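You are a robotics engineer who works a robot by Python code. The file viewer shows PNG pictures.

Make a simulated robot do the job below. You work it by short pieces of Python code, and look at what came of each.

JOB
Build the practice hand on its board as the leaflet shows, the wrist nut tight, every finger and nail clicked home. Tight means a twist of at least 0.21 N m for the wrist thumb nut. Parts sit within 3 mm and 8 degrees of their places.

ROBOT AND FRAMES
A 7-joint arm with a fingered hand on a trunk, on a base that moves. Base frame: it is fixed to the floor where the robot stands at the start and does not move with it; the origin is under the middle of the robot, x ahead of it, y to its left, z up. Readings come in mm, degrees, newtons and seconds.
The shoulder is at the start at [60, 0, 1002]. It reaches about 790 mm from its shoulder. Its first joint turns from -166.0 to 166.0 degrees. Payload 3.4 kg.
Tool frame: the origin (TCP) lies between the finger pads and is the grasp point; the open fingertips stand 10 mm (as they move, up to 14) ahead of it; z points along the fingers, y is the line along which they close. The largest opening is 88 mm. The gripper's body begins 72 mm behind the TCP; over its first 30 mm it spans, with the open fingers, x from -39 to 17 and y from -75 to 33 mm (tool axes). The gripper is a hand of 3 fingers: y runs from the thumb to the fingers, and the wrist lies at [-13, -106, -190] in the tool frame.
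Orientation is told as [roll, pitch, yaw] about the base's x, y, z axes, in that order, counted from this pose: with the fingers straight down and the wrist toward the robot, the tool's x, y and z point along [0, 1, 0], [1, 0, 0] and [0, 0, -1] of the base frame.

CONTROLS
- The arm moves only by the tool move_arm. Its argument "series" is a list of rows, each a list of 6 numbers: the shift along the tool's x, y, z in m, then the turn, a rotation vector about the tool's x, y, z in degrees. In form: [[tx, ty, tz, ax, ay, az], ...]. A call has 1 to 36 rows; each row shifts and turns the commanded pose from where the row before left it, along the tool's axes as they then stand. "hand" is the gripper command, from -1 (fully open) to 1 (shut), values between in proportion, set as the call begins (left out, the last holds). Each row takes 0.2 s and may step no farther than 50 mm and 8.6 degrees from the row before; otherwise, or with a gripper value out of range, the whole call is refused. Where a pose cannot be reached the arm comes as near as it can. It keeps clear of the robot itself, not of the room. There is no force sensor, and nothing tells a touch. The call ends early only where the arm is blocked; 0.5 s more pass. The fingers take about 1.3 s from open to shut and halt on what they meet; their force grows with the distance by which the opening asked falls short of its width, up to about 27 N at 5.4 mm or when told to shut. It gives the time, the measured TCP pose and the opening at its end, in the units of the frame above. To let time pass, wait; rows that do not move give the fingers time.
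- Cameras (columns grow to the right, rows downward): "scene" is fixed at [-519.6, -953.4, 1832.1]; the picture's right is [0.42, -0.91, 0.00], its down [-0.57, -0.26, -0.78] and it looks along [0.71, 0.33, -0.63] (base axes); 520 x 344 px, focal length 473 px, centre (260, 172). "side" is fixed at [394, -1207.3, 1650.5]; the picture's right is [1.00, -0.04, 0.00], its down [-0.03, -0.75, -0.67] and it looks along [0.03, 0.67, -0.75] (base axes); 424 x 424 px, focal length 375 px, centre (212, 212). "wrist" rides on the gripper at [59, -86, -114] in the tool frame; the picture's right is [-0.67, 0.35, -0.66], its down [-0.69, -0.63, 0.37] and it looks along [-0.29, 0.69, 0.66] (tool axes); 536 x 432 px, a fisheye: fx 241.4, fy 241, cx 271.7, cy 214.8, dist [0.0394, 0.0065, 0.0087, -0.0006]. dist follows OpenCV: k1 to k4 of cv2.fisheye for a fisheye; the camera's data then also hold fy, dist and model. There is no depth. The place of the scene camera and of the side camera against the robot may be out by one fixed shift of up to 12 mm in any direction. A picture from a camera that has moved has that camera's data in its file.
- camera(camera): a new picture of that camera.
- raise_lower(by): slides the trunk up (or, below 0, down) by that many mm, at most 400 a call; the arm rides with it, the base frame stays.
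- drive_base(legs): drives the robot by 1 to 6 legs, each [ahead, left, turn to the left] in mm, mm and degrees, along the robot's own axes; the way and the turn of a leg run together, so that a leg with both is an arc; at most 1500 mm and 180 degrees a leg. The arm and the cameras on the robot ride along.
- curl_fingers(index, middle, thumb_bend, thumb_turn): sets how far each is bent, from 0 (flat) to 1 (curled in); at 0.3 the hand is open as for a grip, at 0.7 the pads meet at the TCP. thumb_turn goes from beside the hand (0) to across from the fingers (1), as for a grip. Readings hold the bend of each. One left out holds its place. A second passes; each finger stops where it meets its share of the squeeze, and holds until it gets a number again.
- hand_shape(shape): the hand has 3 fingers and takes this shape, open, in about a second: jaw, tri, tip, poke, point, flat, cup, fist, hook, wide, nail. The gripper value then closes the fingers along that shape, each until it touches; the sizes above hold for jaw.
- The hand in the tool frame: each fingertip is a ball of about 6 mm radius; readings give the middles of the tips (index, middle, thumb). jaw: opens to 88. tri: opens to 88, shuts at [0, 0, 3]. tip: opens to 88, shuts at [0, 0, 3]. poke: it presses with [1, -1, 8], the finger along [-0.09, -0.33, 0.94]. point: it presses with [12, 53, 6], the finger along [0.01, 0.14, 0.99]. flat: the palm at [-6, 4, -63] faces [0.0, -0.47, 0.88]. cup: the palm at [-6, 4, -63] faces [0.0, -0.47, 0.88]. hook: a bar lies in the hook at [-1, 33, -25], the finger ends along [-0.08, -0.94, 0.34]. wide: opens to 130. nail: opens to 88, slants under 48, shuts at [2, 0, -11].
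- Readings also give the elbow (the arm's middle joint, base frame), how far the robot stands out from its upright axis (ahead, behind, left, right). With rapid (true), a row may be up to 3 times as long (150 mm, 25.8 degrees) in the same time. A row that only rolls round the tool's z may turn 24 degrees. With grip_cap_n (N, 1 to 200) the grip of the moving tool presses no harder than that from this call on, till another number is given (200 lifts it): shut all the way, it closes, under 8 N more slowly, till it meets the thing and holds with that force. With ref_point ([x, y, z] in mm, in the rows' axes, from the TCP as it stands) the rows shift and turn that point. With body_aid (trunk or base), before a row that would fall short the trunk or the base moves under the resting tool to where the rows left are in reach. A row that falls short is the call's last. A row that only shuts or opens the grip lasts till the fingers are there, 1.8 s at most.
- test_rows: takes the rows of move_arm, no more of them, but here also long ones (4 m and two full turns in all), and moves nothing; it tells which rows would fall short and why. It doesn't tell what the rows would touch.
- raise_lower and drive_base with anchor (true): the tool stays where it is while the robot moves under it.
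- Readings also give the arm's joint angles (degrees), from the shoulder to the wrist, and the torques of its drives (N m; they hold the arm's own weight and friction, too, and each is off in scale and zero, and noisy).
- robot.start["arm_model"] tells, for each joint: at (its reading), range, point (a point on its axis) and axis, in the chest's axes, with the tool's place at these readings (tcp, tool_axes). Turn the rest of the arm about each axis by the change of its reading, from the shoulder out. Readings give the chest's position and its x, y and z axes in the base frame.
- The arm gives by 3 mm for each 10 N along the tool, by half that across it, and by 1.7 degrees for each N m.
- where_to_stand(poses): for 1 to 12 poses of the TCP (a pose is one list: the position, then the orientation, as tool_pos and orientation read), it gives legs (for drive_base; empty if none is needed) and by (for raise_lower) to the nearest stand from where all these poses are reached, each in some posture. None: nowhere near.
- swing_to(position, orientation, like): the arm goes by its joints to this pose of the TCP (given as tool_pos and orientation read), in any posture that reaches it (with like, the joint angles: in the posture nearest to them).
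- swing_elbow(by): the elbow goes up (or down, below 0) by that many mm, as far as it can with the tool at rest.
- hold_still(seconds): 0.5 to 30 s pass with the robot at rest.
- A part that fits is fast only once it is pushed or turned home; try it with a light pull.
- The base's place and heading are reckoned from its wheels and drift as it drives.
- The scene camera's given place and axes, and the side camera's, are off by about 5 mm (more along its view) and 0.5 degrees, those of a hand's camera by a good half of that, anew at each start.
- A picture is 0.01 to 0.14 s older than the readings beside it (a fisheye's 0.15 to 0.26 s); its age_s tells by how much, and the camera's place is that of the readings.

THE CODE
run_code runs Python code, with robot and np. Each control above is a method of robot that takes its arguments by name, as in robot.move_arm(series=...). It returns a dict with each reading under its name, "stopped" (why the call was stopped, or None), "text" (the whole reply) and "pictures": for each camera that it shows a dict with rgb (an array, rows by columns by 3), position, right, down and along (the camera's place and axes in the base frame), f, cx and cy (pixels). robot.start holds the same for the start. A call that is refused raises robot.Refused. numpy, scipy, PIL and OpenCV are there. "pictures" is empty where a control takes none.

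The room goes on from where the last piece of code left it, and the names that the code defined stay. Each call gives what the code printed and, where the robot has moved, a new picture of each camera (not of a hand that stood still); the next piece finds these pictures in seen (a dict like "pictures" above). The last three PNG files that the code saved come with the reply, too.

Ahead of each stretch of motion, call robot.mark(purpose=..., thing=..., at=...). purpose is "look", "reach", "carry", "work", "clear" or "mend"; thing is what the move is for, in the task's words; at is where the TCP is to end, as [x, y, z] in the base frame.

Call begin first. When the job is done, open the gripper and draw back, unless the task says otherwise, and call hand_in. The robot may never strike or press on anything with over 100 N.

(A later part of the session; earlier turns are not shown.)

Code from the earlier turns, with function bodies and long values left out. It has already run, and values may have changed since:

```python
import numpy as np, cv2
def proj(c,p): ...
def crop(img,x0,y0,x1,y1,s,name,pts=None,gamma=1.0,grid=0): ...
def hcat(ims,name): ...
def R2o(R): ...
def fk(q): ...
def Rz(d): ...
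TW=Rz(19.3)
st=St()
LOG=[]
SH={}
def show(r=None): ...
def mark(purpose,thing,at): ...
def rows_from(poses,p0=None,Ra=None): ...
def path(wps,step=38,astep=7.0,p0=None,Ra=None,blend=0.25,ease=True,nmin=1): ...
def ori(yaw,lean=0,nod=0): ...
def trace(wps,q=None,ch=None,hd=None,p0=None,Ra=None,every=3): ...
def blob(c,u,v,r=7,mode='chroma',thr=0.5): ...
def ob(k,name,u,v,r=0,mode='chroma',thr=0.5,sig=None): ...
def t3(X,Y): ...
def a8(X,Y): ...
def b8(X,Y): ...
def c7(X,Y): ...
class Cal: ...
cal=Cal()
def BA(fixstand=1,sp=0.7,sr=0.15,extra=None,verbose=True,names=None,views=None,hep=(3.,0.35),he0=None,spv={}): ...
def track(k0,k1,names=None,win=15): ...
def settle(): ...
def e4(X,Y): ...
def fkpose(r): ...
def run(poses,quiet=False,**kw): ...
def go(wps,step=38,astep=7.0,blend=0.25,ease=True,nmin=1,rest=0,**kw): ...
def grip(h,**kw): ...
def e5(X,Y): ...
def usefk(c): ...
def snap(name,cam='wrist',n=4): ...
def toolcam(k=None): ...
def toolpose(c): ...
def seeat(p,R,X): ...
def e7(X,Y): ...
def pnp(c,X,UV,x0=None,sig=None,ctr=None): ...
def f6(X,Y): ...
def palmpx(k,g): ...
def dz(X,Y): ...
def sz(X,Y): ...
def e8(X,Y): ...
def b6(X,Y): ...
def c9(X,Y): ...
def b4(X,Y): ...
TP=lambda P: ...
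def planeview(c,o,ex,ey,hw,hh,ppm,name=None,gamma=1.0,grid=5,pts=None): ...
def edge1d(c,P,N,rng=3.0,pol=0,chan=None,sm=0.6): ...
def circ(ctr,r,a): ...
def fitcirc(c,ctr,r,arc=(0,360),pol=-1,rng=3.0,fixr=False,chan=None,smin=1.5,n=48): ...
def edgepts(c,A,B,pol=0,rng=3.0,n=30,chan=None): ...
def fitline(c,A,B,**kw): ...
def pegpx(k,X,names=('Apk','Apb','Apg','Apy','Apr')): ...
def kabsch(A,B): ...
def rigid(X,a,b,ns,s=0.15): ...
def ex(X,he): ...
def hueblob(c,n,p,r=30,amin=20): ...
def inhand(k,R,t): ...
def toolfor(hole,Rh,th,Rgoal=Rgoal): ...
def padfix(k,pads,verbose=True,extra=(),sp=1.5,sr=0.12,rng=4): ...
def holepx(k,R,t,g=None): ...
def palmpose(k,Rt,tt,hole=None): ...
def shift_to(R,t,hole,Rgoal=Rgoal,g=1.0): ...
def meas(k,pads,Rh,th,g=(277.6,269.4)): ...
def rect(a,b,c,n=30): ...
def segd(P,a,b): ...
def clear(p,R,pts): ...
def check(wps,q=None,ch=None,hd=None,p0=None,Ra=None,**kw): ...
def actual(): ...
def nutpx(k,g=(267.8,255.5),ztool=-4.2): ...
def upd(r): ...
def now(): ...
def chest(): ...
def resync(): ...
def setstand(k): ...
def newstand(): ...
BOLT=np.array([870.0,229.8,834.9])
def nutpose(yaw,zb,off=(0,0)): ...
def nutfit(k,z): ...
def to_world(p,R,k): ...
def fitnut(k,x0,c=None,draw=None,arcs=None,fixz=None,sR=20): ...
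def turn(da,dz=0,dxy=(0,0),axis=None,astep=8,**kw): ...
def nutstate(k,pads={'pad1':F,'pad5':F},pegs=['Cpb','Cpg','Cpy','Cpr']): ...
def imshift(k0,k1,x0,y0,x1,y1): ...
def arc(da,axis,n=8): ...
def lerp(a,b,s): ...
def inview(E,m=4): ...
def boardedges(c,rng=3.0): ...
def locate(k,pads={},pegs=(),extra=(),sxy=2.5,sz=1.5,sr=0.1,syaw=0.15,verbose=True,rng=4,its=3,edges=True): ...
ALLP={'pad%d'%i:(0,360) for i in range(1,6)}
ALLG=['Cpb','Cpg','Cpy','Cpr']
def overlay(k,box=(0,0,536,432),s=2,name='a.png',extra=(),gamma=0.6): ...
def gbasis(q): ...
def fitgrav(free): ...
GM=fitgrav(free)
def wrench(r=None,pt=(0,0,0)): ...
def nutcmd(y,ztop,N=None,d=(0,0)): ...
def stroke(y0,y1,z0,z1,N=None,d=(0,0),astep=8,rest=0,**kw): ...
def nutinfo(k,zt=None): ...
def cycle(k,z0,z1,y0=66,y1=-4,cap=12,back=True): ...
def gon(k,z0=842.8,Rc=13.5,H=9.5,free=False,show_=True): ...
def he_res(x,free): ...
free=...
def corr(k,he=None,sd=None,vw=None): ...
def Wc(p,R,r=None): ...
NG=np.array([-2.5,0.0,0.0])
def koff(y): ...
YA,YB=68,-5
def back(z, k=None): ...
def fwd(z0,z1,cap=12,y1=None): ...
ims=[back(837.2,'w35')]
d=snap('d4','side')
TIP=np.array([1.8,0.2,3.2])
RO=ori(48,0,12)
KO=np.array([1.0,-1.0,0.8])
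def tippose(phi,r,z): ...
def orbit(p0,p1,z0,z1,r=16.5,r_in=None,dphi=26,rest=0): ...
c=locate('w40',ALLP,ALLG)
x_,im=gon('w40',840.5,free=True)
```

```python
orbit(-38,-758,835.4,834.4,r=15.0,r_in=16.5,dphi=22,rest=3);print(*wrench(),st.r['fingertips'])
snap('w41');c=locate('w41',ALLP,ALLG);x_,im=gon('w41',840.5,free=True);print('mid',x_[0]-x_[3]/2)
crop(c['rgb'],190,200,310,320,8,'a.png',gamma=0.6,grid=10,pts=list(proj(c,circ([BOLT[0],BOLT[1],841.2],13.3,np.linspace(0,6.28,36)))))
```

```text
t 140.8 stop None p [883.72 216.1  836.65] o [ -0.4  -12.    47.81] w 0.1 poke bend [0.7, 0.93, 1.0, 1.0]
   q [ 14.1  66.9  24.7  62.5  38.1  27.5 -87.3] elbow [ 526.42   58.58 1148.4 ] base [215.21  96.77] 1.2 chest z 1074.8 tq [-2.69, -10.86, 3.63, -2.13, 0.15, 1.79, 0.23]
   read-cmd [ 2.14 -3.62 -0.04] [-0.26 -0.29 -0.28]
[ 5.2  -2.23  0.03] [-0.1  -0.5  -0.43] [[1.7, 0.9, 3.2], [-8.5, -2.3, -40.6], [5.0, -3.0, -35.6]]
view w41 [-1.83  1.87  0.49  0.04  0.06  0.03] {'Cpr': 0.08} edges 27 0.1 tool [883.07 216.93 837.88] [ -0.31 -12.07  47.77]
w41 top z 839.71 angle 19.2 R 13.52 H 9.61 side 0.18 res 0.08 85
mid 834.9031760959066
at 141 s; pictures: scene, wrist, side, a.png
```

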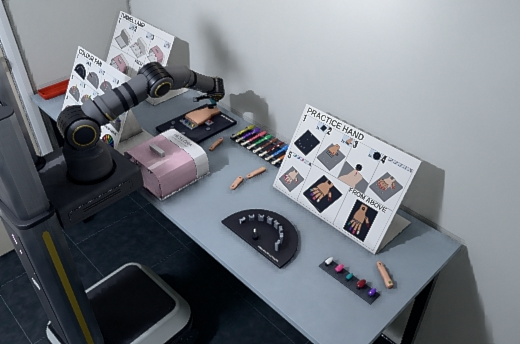

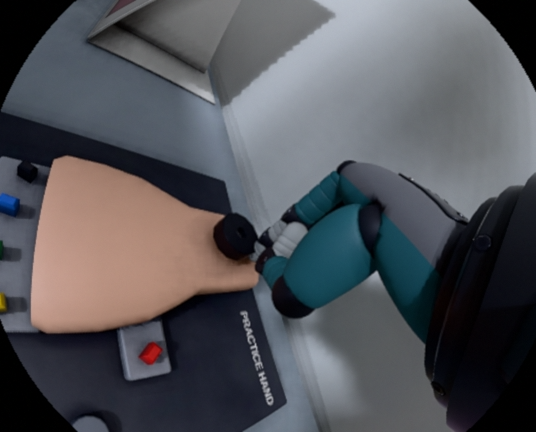

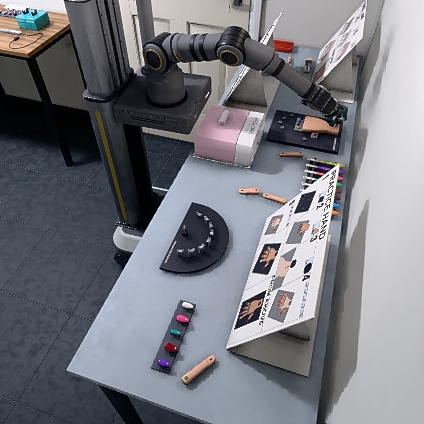

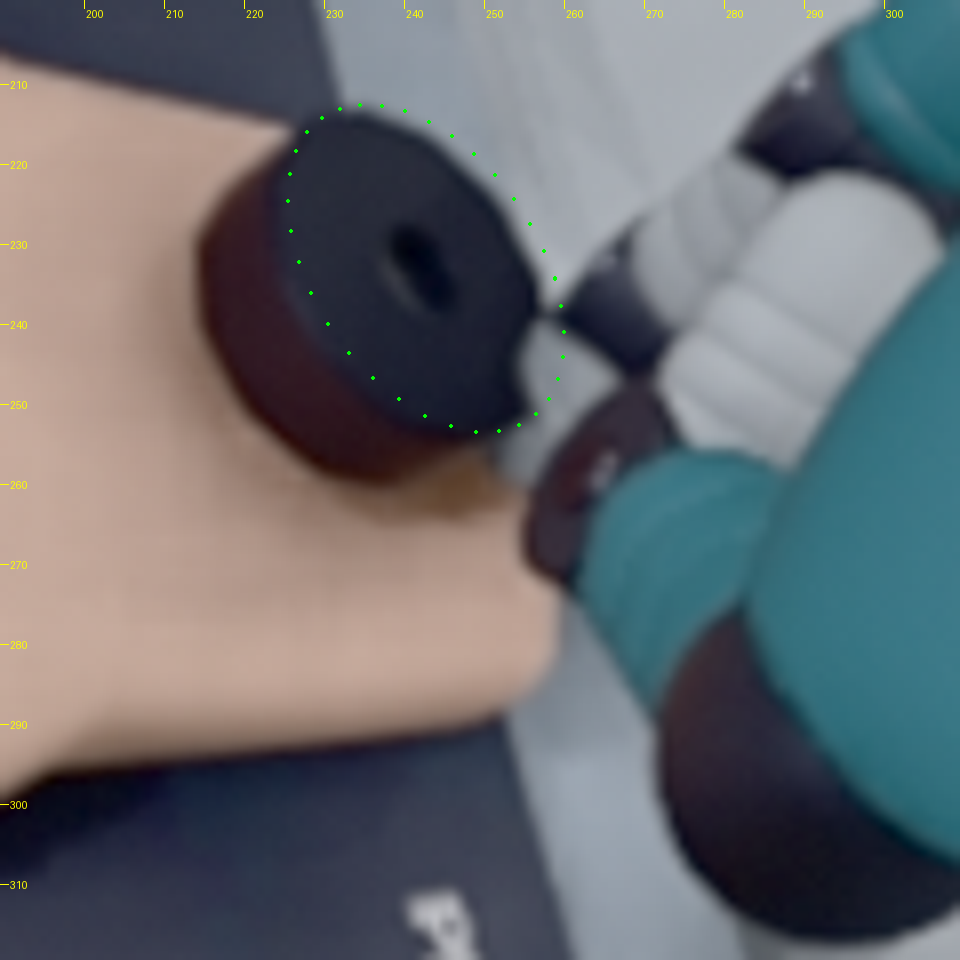

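```python
def boardmoved(k):
    snap(k,'side');print('board shift px',[imshift('d0',k,*box)[0].tolist() for box in((262,130,276,145),(326,142,344,158),(272,105,281,114))])
boardmoved('d5')
orbit(-38,-758,834.2,833.0,r=15.2,dphi=22,rest=3);print(*wrench(),st.r['fingertips'])
snap('w42');c=locate('w42',ALLP,ALLG);x_,im=gon('w42',838.5,free=True);print('mid',x_[0]-x_[3]/2)
crop(c['rgb'],190,200,310,320,8,'a.png',gamma=0.6,grid=10,pts=list(proj(c,circ([BOLT[0],BOLT[1],839.7],13.3,np.linspace(0,6.28,36)))));boardmoved('d6')
```

```text
board shift px [[0.05, 0.0], [-0.02, -0.06], [-0.04, 0.01]]
t 149.5 stop None p [885.51 221.29 836.85] o [ -0.3  -12.1   47.81] w 0.1 poke bend [0.66, 0.93, 1.0, 1.0]
   q [ 13.8  67.4  25.2  61.8  37.2  27.4 -86.5] elbow [ 527.58   57.08 1147.7 ] base [215.31  96.8 ] 1.2 chest z 1075.1 tq [1.58, -9.7, -0.18, -1.98, -0.61, 1.24, 0.07]
   read-cmd [3.77 1.69 1.56] [-0.12 -0.28 -0.26]
[7.11 5.4  1.9 ] [-0.18 -0.54 -0.49] [[1.5, 4.8, 3.5], [-8.5, -2.3, -40.6], [5.0, -3.0, -35.6]]
view w42 [-2.04 -1.09  0.12  0.04  0.07  0.09] {'Cpr': 0.14} edges 28 0.2 tool [882.86 221.08 837.49] [ -0.23 -12.17  47.95]
w42 top z 839.06 angle 3.6 R 13.17 H 10.11 side -0.01 res 0.11 96
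mid 834.0030837345427
board shift px [[0.25, 0.01], [0.14, 0.17], [0.34, 0.1]]
at 149 s; pictures: scene, wrist, side, a.png
```

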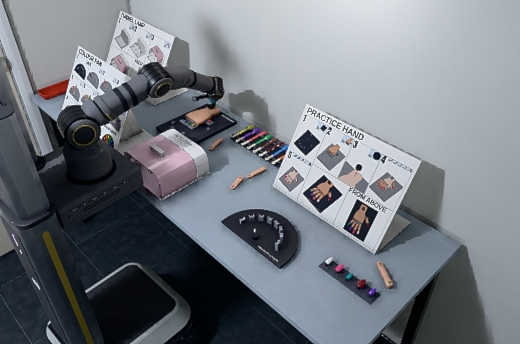

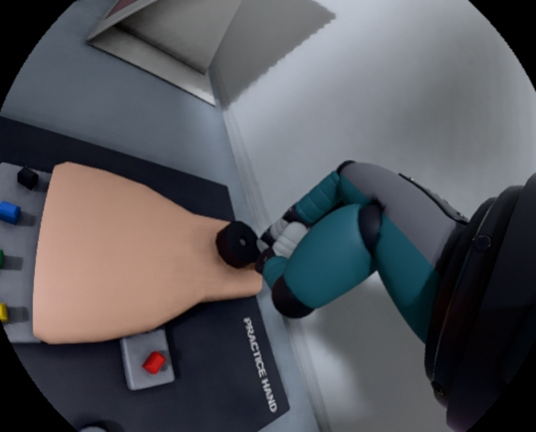

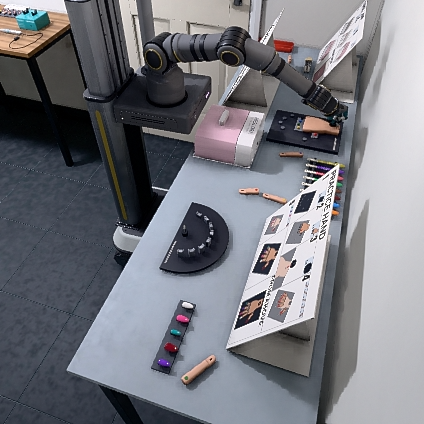

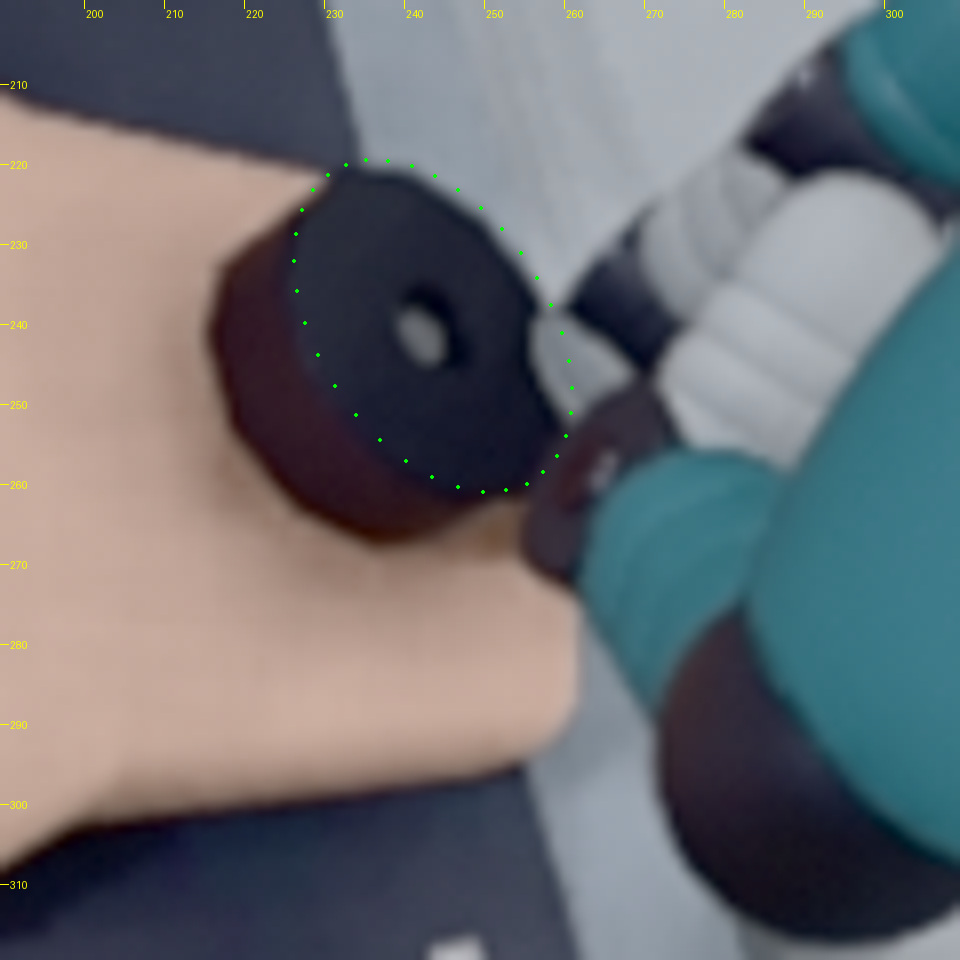

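```python
go([tippose(-24,24,835)],step=5,quiet=True)
go([(st.cp+[0,0,16],None),nutcmd(58,862,NG)],step=16,quiet=True)
upd(robot.hand_shape(shape='jaw'))
go([nutcmd(58,850,NG)],step=6,hand=0.14,rest=3);settle();print(st.r['fingertips'],*wrench())
snap('w43');c=locate('w43',ALLP,ALLG);x_,im=gon('w43',838.8,free=True);print('mid',x_[0]-x_[3]/2,toolpose(c)[0]-st.cp);im.save('a.png');boardmoved('d7')
```

```text
t 154.8 stop None p [866.84 231.91 851.05] o [ 0.1   0.1  57.71] w 36.5 jaw bend [0.53, 0.53, 0.54, 1.0]
   q [  2.8  67.6  12.8  49.2  26.4  45.4 -72.5] elbow [ 528.17   99.88 1144.4 ] base [215.21  96.77] 1.2 chest z 1075.2 tq [-0.35, -13.54, 1.44, -4.82, 0.34, -0.21, 0.04]
   read-cmd [ 0.06 -0.32  1.35] [-0.03  0.14 -0.29]
[[5.0, 25.0, 3.0], [-8.8, 24.0, 2.0], [0.2, -25.6, 2.9]] [-0.52  0.03  0.52] [-0.04 -0.06 -0.01]
view w43 [-1.98  0.33  0.34  0.12  0.05  0.39] {'pad1': 0.1, 'pad5': 0.07, 'Cpb': 0.02, 'Cpg': 0.32, 'Cpy': 0.09, 'Cpr': 0.2} edges 29 0.19 tool [865.95 232.47 851.3 ] [ 0.22  0.04 58.16]
w43 top z 838.66 angle 3.5 R 13.61 H 9.17 side 0.09 res 0.08 84
mid 834.0776121814824 [-0.83  0.24  1.6 ]
board shift px [[0.24, -0.01], [0.04, 0.3], [0.41, 0.07]]
at 155 s; pictures: scene, wrist, side, a.png
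```

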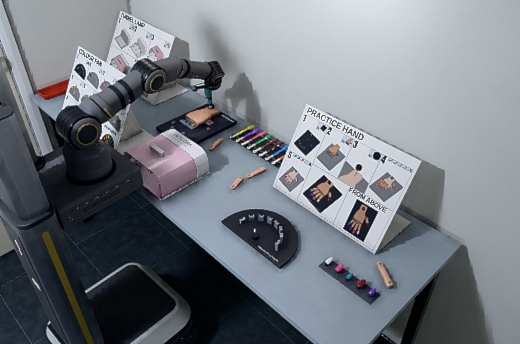

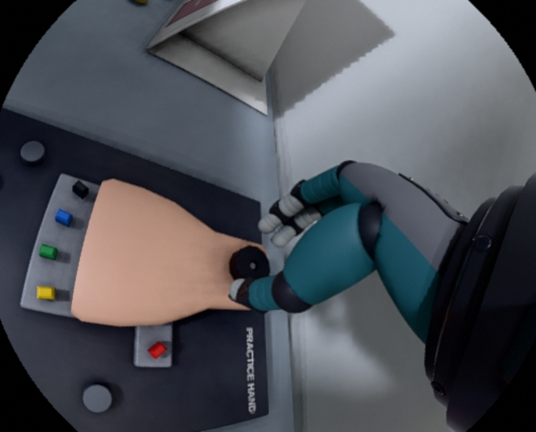

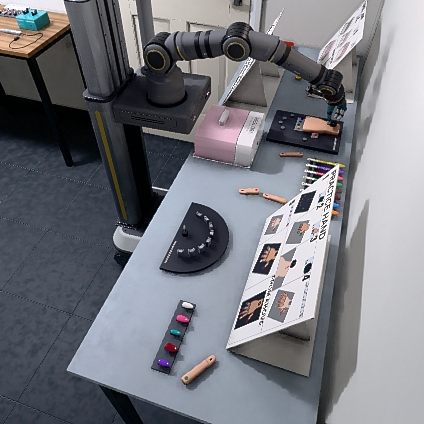

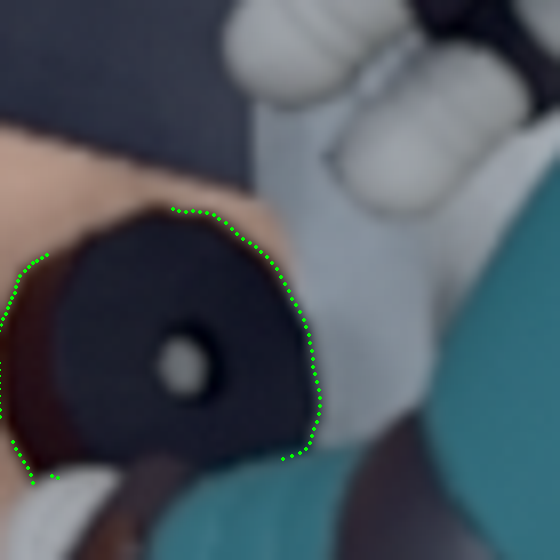

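```python
setstand('w43');KO=toolpose(corr('w43'))[0]-st.cp;print(KO)
def koff(y): return np.array([1.0,-0.8-1.5*(68-y)/73,1.0])
free+=[l for l in LOG if l['time_s']>78 and l['width']>33]+[l for l in LOG if 124<l['time_s']<126]
GM=fitgrav(free)
def resid(r=None):
    r=r or st.r;q=np.array(r['joint angles']);return np.array(r['joint torques'])-np.hstack([gbasis(q),np.eye(7)])@GM
go([nutcmd(58,834.6,NG)],step=8,rest=1);print('free',resid(),*wrench(pt=NG))
grip(1.0,quiet=True,grip_cap_n=20);print('grip',st.r['width'],st.r['fingertips'],resid(),*wrench(pt=NG))
stroke(58,38,834.6,834.5,N=NG,astep=6,rest=2);print('20deg',st.r['width'],st.r['fingertips'],resid(),*wrench(pt=NG))
snap('w44');c=locate('w44',ALLP,ALLG);crop(c['rgb'],225,215,305,295,9,'a.png',gamma=0.5,grid=10)
```

```text
stand 2 [-1.96 -6.56  0.39]
[ 1.44 -0.69  1.6 ]
Traceback (most recent call last):
  File "code78", line 4, in <module>
    free+=[l for l in LOG if l['time_s']>78 and l['width']>33]+[l for l in LOG if 124<l['time_s']<126]
TypeError: unsupported operand type(s) for +=: 'int' and 'list'
at 155 s; pictures: none, as the robot has not moved
```

```python
FREE=[l for l in LOG if l['time_s']<10.6 or 20<l['time_s']<27 or 45<l['time_s']<48 or 52<l['time_s']<59 or 65<l['time_s']<69 or (l['time_s']>78 and l['width']>33) or 124<l['time_s']<126]
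GM=fitgrav(FREE)
def resid(r=None):
    r=r or st.r;q=np.array(r['joint angles']);return np.array(r['joint torques'])-np.hstack([gbasis(q),np.eye(7)])@GM
go([nutcmd(58,834.6,NG)],step=8,rest=1);print('free',resid(),*wrench(pt=NG))
grip(1.0,quiet=True,grip_cap_n=20);print('grip',st.r['width'],st.r['fingertips'],resid(),*wrench(pt=NG))
stroke(58,38,834.6,834.5,N=NG,astep=6,rest=2);print('20deg',st.r['width'],st.r['fingertips'],resid(),*wrench(pt=NG))
snap('w44');c=locate('w44',ALLP,ALLG);crop(c['rgb'],225,215,305,295,9,'a.png',gamma=0.5,grid=10)
```

```text
rms [0.18 0.28 0.13 0.19 0.03 0.06 0.03] 44
t 156.6 stop None p [867.49 230.07 834.95] o [ 0.1   0.1  58.09] w 37.3 jaw bend [0.53, 0.53, 0.53, 1.0]
   q [  2.8  70.6  13.   46.8  26.3  45.1 -73.2] elbow [ 531.89   98.32 1130.7 ] base [215.21  96.77] 1.2 chest z 1075.2 tq [-0.08, -13.97, 1.5, -4.71, 0.33, -0.27, 0.0]
   read-cmd [ 0.61 -2.06  1.35] [-0.03  0.14  0.09]
free [ 0.14 -0.34  0.07  0.43  0.01 -0.11 -0.02] [1.55 0.08 0.25] [-0.04  0.38  0.17]
grip 18.6 [[4.4, 14.6, 2.9], [-10.2, 15.7, 3.8], [0.8, -16.7, 3.0]] [ 0.07 -0.18  0.04 -0.   -0.02 -0.34 -0.03] [-0.59 -0.34  0.72] [0.05 0.2  0.11]
t 159.5 stop None p [866.42 233.94 835.25] o [ 0.1   0.2  38.49] w 16.3 jaw bend [0.65, 0.6, 0.62, 1.0]
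   q [ -2.3  62.1   5.7  62.3  32.2  27.9 -58.5] elbow [ 521.15  118.4  1169.3 ] base [215.21  96.77] 1.2 chest z 1076.2 tq [1.28, -13.75, -0.39, -6.33, 0.21, -1.63, 0.1]
   read-cmd [-1.04  0.75  1.75] [-0.05  0.22  0.49]
20deg 16.3 [[6.3, 12.6, 1.2], [-9.4, 16.7, 4.3], [-4.4, -16.0, 2.6]] [ 1.51 -0.59 -1.32 -1.15  0.01 -1.35  0.08] [-4.88  1.01  1.77] [0.05 0.22 0.35]
view w44 [ 0.33 -0.4   0.76  0.12  0.02  0.34] {'Cpb': 0.33, 'Cpg': 0.31, 'Cpy': 0.26, 'Cpr': 0.28} edges 28 0.17 tool [867.68 233.   834.96] [ 0.21  0.1  38.85]
at 160 s; pictures: scene, wrist, side, a.png
```

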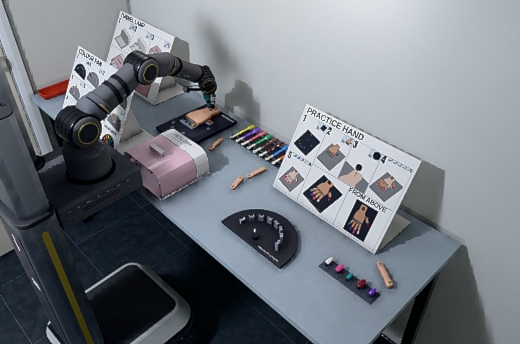

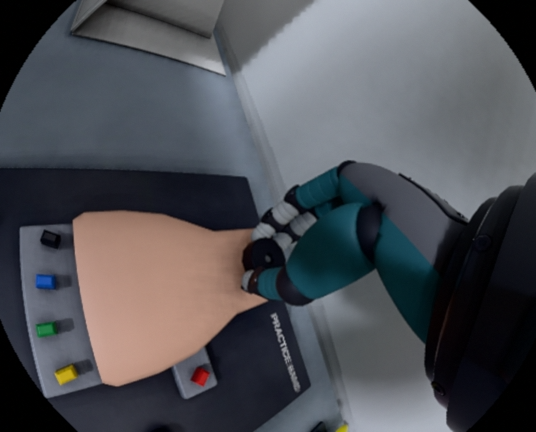

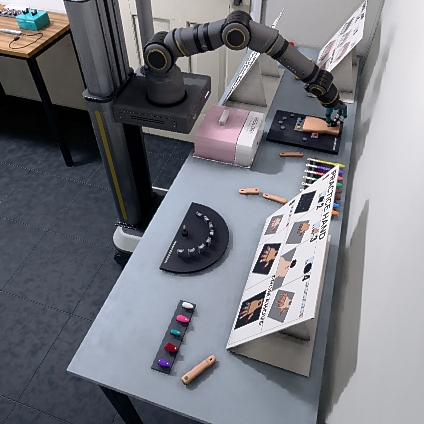

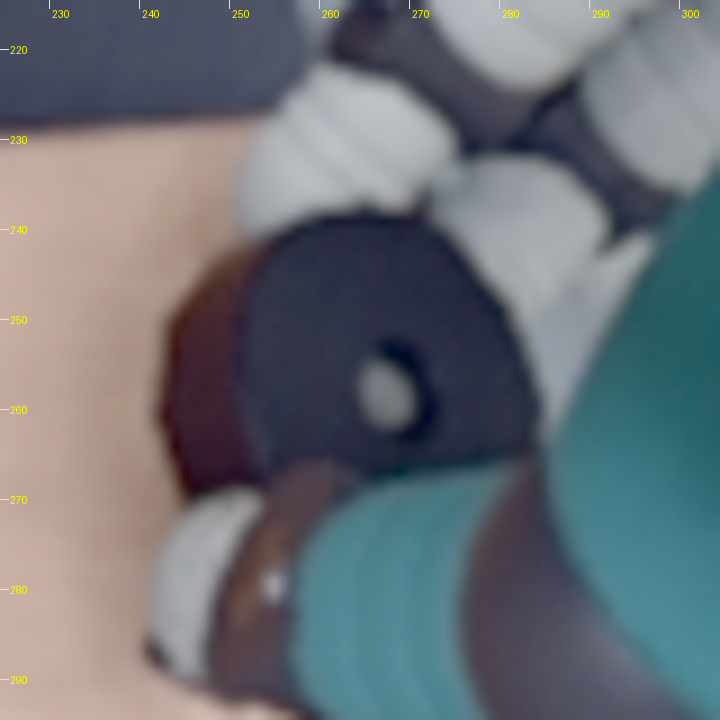

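```python
gon('w44',838.7)
grip(1.0,quiet=True,grip_cap_n=27);print('27N',st.r['fingertips'],resid(),*wrench(pt=NG))
ps=[nutcmd(38-16*s,834.4,NG,d=(-2.0*s,0.3*s)) for s in(0.15,0.4,0.65,0.88,1,1,1)]
run(ps);print('36deg',st.r['width'],st.r['fingertips'],resid(),*wrench(pt=NG))
snap('w45');c=locate('w45',ALLP,ALLG);gon('w45',838.7);crop(c['rgb'],225,215,305,295,9,'a.png',gamma=0.5,grid=10)
rs=[resid()]
for i in range(2): settle();rs.append(resid());print(resid(),*wrench(pt=NG))
LOADED=[LOG[-3],LOG[-2],LOG[-1]];boardmoved('d8')
```

```text
w44 top z 838.82 angle 1.9 R 13.51 H 9.50 side 0.22 res 0.10 83
27N [[2.7, 13.5, 2.9], [-9.8, 15.9, 3.0], [-1.4, -15.9, 2.9]] [ 1.82 -0.31 -1.59 -1.63 -0.1  -1.29  0.09] [-7.02  1.33  1.65] [ 0.12 -0.27  0.2 ]
t 161.7 stop None p [866.22 233.33 833.85] o [-0.2   0.   22.49] w 15.9 jaw bend [0.64, 0.6, 0.62, 1.0]
   q [-11.5  58.2  -4.6  69.5  33.8  18.5 -39.8] elbow [ 511.9   149.07 1185.  ] base [215.31  96.8 ] 1.2 chest z 1075.7 tq [3.66, -12.55, -3.1, -4.29, -0.22, -1.1, 0.11]
   read-cmd [ 0.15 -0.83  0.45] [-0.19 -0.08  0.49]
36deg 15.9 [[2.3, 13.9, 2.1], [-10.2, 17.5, 3.3], [-2.4, -14.9, 2.1]] [ 3.89  0.33 -3.12  0.86 -0.34 -0.7   0.09] [0.82 6.02 0.61] [-0.05  0.33  0.39]
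view w45 [ 0.73 -0.73  0.81  0.19  0.09  0.47] {'Cpb': 0.18, 'Cpg': 0.13, 'Cpr': 0.56} edges 32 0.11 tool [867.55 235.31 834.54] [-0.06  0.01 22.94]
w45 top z 838.19 angle 10.9 R 13.49 H 9.50 side 0.71 res 0.24 76
[ 4.1   0.6  -2.99  0.77 -0.34 -0.63  0.05] [-0.19  6.15  1.1 ] [-0.18  0.18  0.23]
[ 4.07  0.5  -3.11  0.64 -0.34 -0.62  0.07] [-0.43  6.14  0.78] [-0.14  0.09  0.25]
board shift px [[0.26, 0.02], [0.06, 0.21], [0.39, 0.09]]
at 163 s; pictures: scene, wrist, side, a.png
```

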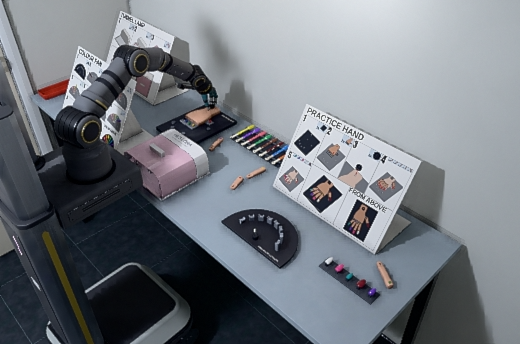

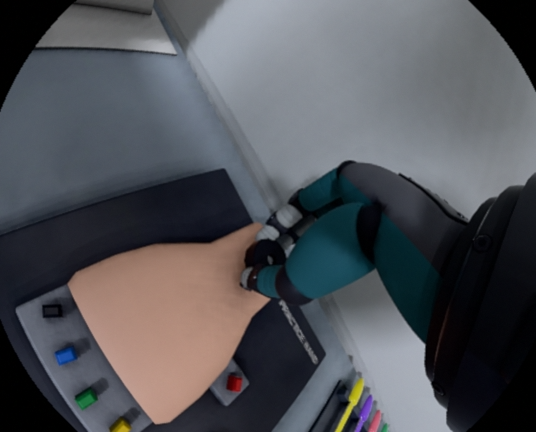

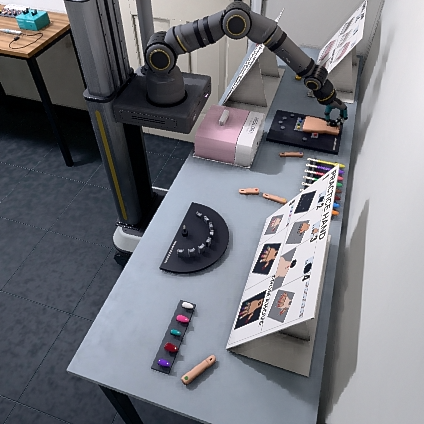

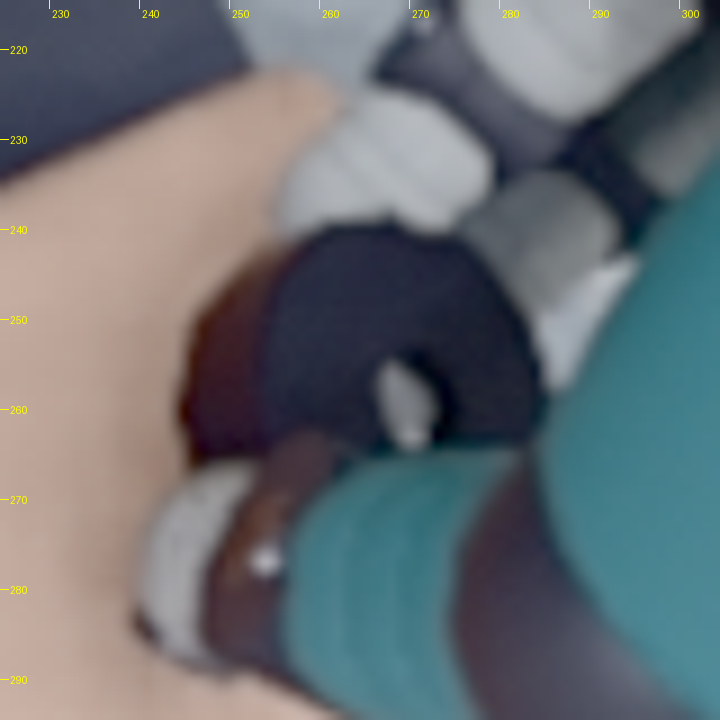

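```python
ps=[nutcmd(22-12*s,834.4,NG,d=(-2.0,0.3+2.4*s)) for s in(0.2,0.5,0.8,1,1,1)]
run(ps);print(st.r['width'],st.r['fingertips'],resid(),*wrench(pt=NG))
for i in range(2): settle();print(resid(),*wrench(pt=NG))
LOADED=[LOG[-3],LOG[-2],LOG[-1]]
snap('w46');c=locate('w46',ALLP,ALLG);gon('w46',838.6);crop(c['rgb'],225,215,305,295,9,'a.png',gamma=0.5,grid=10);boardmoved('d9');actual()
```

```text
t 164.0 stop None p [867.77 237.29 834.25] o [-0.2   0.   10.19] w 16.1 jaw bend [0.64, 0.6, 0.62, 1.0]
   q [-22.5  59.  -18.   70.7  35.   16.9 -21.2] elbow [ 500.95  184.86 1183.  ] base [215.24  96.67] 1.2 chest z 1075.9 tq [-0.31, -12.04, -1.42, -4.38, 0.22, -0.62, 0.3]
   read-cmd [1.21 0.33 0.85] [-0.2  -0.04  0.19]
16.1 [[1.6, 14.1, 2.5], [-9.7, 15.4, 3.3], [0.1, -15.6, 1.9]] [-0.08  0.7  -0.29  0.59  0.13 -0.13  0.28] [ 0.49 -0.26  1.34] [0.15 0.23 0.47]
[-0.3   0.65  0.53  0.39  0.21  0.08  0.21] [ 0.09 -0.81  1.45] [-0.08  0.08  0.18]
[-0.36  1.07 -0.17  0.55  0.16  0.05  0.23] [-0.18 -0.57  1.72] [0.1  0.02 0.34]
view w46 [ 0.42 -1.63  0.23  0.11 -0.    0.09] {'Cpb': 0.28, 'Cpr': 0.48} edges 31 0.4 tool [868.77 236.12 833.97] [-0.07 -0.02 10.3 ]
w46 top z 837.68 angle 30.0 R 13.50 H 9.50 side 0.78 res 0.14 56
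board shift px [[0.25, 0.07], [0.09, 0.19], [0.42, 0.09]]
clearance now (np.float64(55.93931403776834), 'fore', 'fanleaf')
at 165 s; pictures: scene, wrist, side, a.png
```

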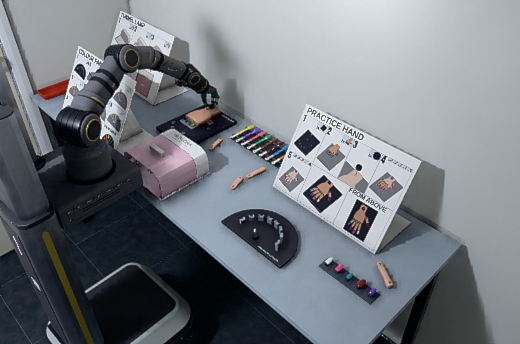

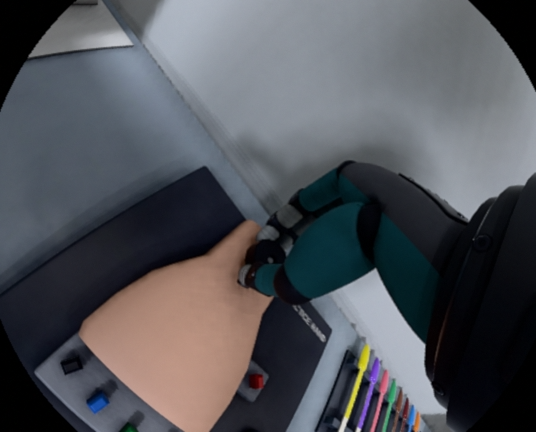

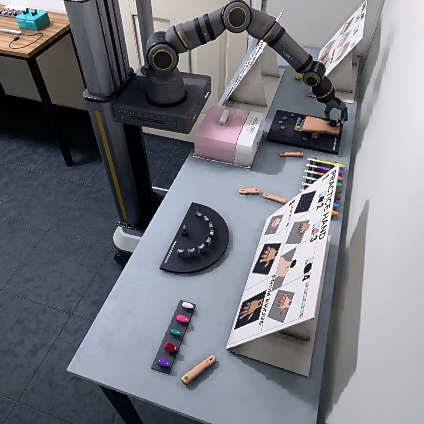

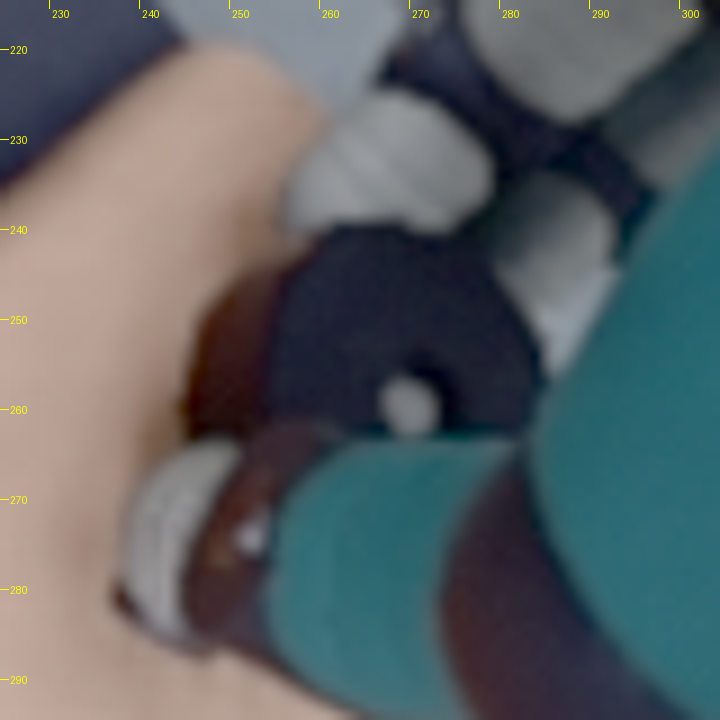

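```python
ps=[nutcmd(10-7*s,834.4,NG,d=(-2.0,2.7)) for s in(0.3,0.7,1,1,1)]
run(ps,quiet=True);L1=[resid()];settle();L1.append(resid());print('loaded',L1,*wrench(pt=NG));actual()
mark('clear','wrist thumb nut',[868,236,880])
grip(0.14,quiet=True);L0=[resid()];settle();L0.append(resid());print('free',L0)
d=np.mean(L1,0)-np.mean(L0,0);a,b,pts,ax=fk(st.q);print('diff',d,'J7 axis z',ax[6][2],'Tz from J7',-d[6]/ax[6][2])
snap('w47');c=locate('w47',ALLP,ALLG);x_,im=gon('w47',838.6);im.save('a.png')
```

```text
loaded [array([ 0.11, -0.37, -1.02, -0.78,  0.16, -0.46,  0.26]), array([ 0.67, -1.05, -0.81, -0.77,  0.17, -0.63,  0.24])] [-1.96  0.36 -0.88] [-0.04  0.12  0.25]
clearance now (np.float64(40.95597347390297), 'fore', 'fanleaf')
free [array([-0.05,  0.07, -0.25,  0.1 , -0.02,  0.04,  0.03]), array([-0.09,  0.2 , -0.04,  0.08,  0.01,  0.01, -0.02])]
diff [ 0.46 -0.84 -0.77 -0.87  0.17 -0.57  0.24] J7 axis z -0.7985333093228255 Tz from J7 0.30676107056431756
view w47 [ 0.66 -1.07 -0.08  0.13  0.01 -0.02] {'Cpr': 0.51} edges 30 0.22 tool [870.02 236.35 833.89] [-0.13 -0.    2.94]
w47 top z 837.75 angle 25.3 R 13.48 H 9.50 side 0.69 res 0.12 73
at 169 s; pictures: scene, wrist, side, a.png
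```

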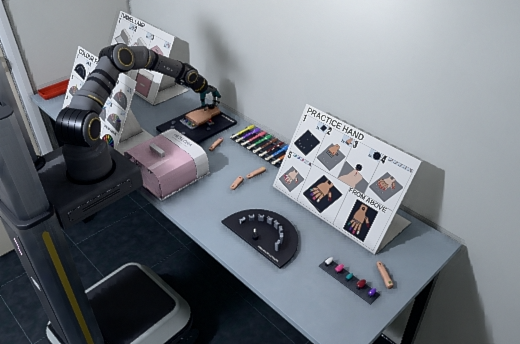

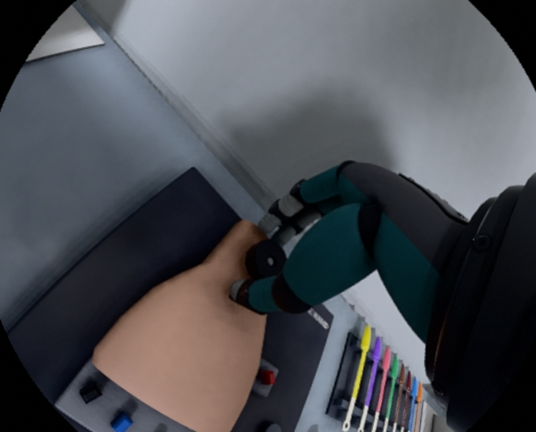

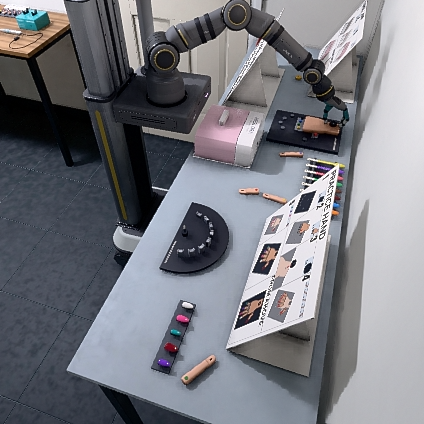

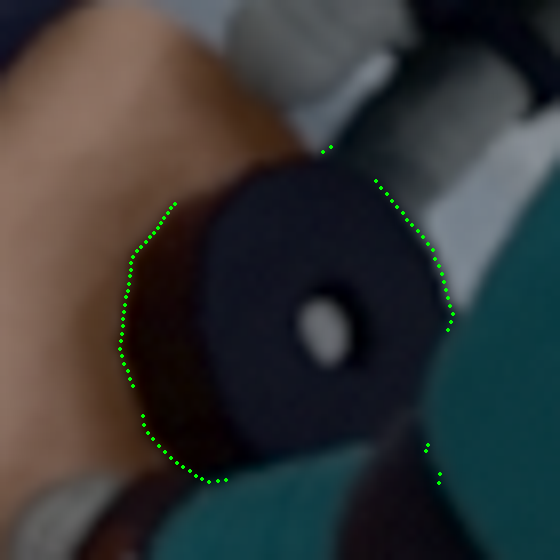

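```python
def fingerpose(dot,sock,s,z,lean=0):
    dot,sock=np.array(dot,float),np.array(sock,float);d=(dot-sock)[:2];d/=np.linalg.norm(d);psi=np.degrees(np.arctan2(d[1],d[0]))+90
    R=ori(psi,lean);p=np.r_[dot[:2]-s*d,z];return p+ori(psi)@[1.5,0,0],R
pg,Rg=fingerpose(cal.X['Aid'],cal.X['Ais'],46,792.5);print(pg,R2o(Rg))
wps=[(st.cp+[-4,-2,36],None),([800,120,890],ori(35)),([735,-90,870],ori(72)),(pg+[0,4,48],Rg)]
check(wps+[(pg,Rg)]);print(robot.test_rows(series=rows_from(path(wps+[(pg,Rg)],p0=st.cp,Ra=st.cR),st.cp,st.cR))['text'][:100])
go(wps[:1],step=20,quiet=True)
mark('reach','index finger',pg)
go(wps[1:],step=38,rest=3,hand=0.3);actual();print(st.r['fingertips'])
c=snap('w48');c=corr('w48')
crop(c['rgb'],130,170,350,390,5,'a.png',gamma=0.8,grid=20,pts=proj(c,np.array([cal.X[n] for n in('Aid','Ais','Atr','Ats')])))
```

```text
[ 717.83 -163.4   792.5 ] [ 0.   0.  80.6]
min clearance 26 ('wrist', 'leaf') at [718.0, -163.0, 792.0] | end 26 ('wrist', 'leaf') ik err 2.0 q [  43.   92.   12.   14.   19.   94. -123.] elbow [ 475.  -71. 1035.]
every row is in reach
fingertips at the last pose, as now bent (base frame): [[633.0, -366.0, 788.0]
t 173.9 stop None p [ 718.71 -160.2   842.05] o [ 0.1   0.2  80.29] w 30.8 jaw bend [0.56, 0.56, 0.56, 1.0]
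   q [  44.5   78.7   13.5   29.9   18.6   90.6 -121.4] elbow [ 471.74  -75.74 1094.9 ] base [215.21  96.77] 1.2 chest z 1074.8 tq [0.03, -13.79, 1.34, -4.62, 0.39, 0.14, 0.02]
   read-cmd [ 0.88 -0.81  1.55] [-0.18  0.13 -0.3 ]
clearance now (np.float64(48.4792089236889), 'wrist', 'leaf')
[[4.9, 21.1, 3.4], [-8.7, 21.1, 3.0], [0.1, -21.5, 2.5]]
at 174 s; pictures: scene, wrist, side, a.png
```

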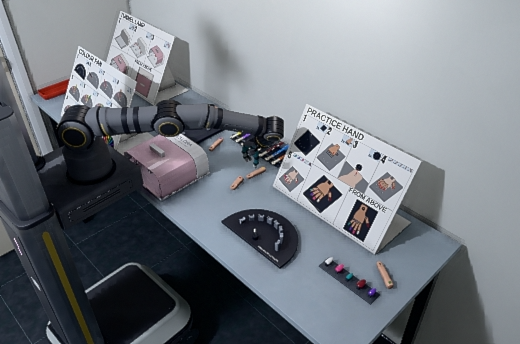

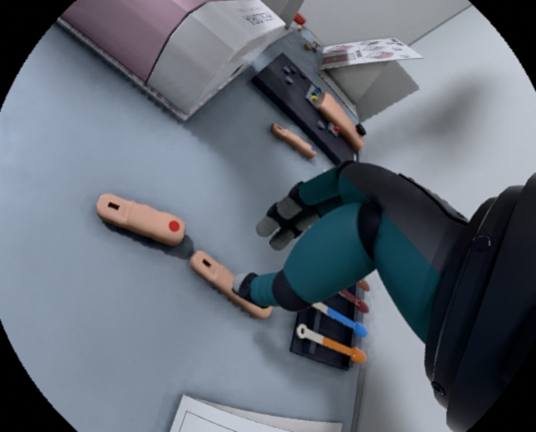

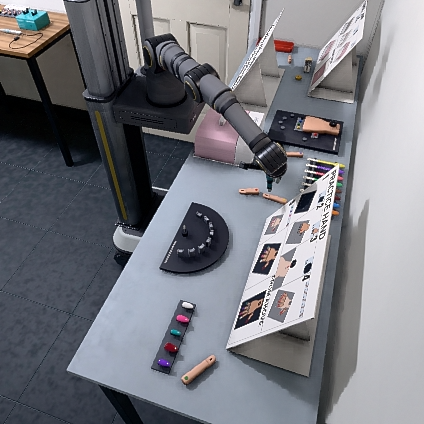

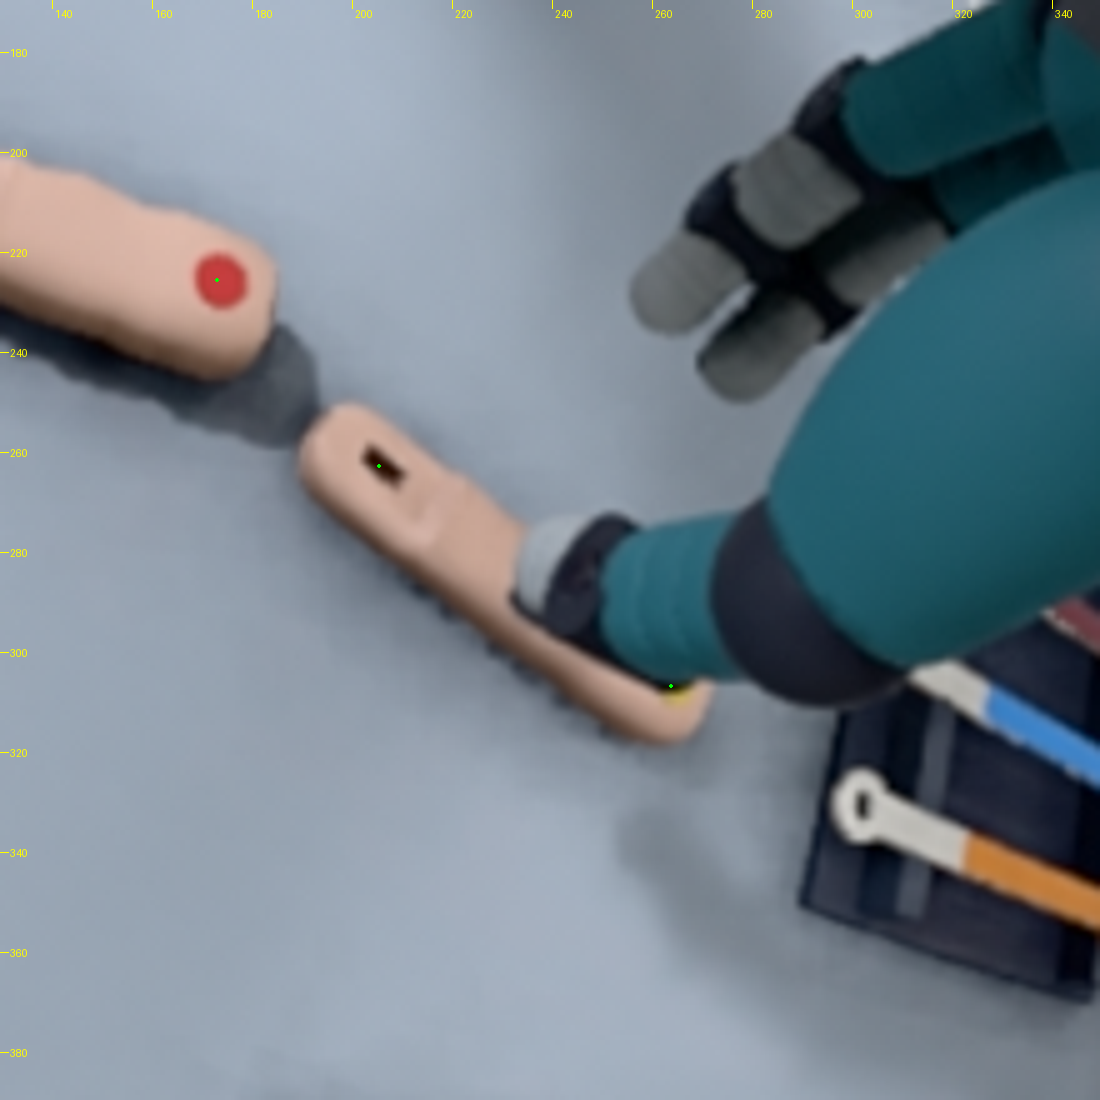

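```python
libE=r'''
def basepos():
    b=st.r['robot x, y, heading'];p,R=Wc(TW@np.array([b[0],b[1],0]),Rz(b[2]+19.3));return p[:2],np.degrees(np.arctan2(R[1,0],R[0,0]))
def drive_to(u,v,hd=0.0,via=(),**kw):
    p,h=basepos();legs=[]
    for (uu,vv,hh) in list(via)+[(u,v,hd)]:
        th=hh-h
        if abs(th)<0.8: th=0
        d=Rz(-h-th/2)@np.r_[np.array([uu,vv])-p,0]/np.sinc(np.radians(th/2)/np.pi);legs.append([float(d[0]),float(d[1]),float(th)]);p=np.array([uu,vv]);h+=th
    sd=cal.stand[st.stand].copy();b0=st.r['robot x, y, heading'];b0=TW@np.array([b0[0],b0[1],0])
    r=upd(robot.drive_base(legs=legs,**kw));b1=r['robot x, y, heading'];b1=TW@np.array([b1[0],b1[1],0])
    newstand();cal.stand[st.stand][:2]+=((Rz(sd[2])-np.eye(3))@(b1-b0))[:2];upd(r);LOG.pop();resync()
    show();print('   base now',*basepos());return r
def tst(wps): 
    ps=path(wps,p0=st.cp,Ra=st.cR);print(robot.test_rows(series=rows_from(ps,st.cp,st.cR)[:36])['text'].split('\n')[0][:300])
'''
open('libE.py','w').write(libE);exec(libE)
print(basepos())
drive_to(210,15,basepos()[1],anchor=True);settle();actual()
c=snap('w49');c=corr('w49')
hcat([crop(SH[k_]['rgb'],85,180,295,330,4,None,gamma=0.8,grid=20) for k_ in('w48','w49')],'a.png')
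```

```text
(array([213.25,  90.2 ]), np.float64(1.5947741144681213))
t 176.0 stop None p [ 718.83 -162.92  841.35] o [ 0.1   0.1  80.09] w 30.8 jaw bend [0.56, 0.56, 0.56, 1.0]
   q [  41.6   62.9   13.8   60.5   22.4   73.8 -121.9] elbow [ 465.03 -131.91 1168.4 ] base [214.52  23.1 ] 0.7 chest z 1075.6 tq [-0.18, -13.01, 1.58, -4.51, 0.34, 0.27, 0.05]
   base now [213.07  16.53] 1.0947741144681213
clearance now (np.float64(48.47731290523123), 'wrist', 'leaf')
at 176 s; pictures: scene, wrist, side, a.png
```

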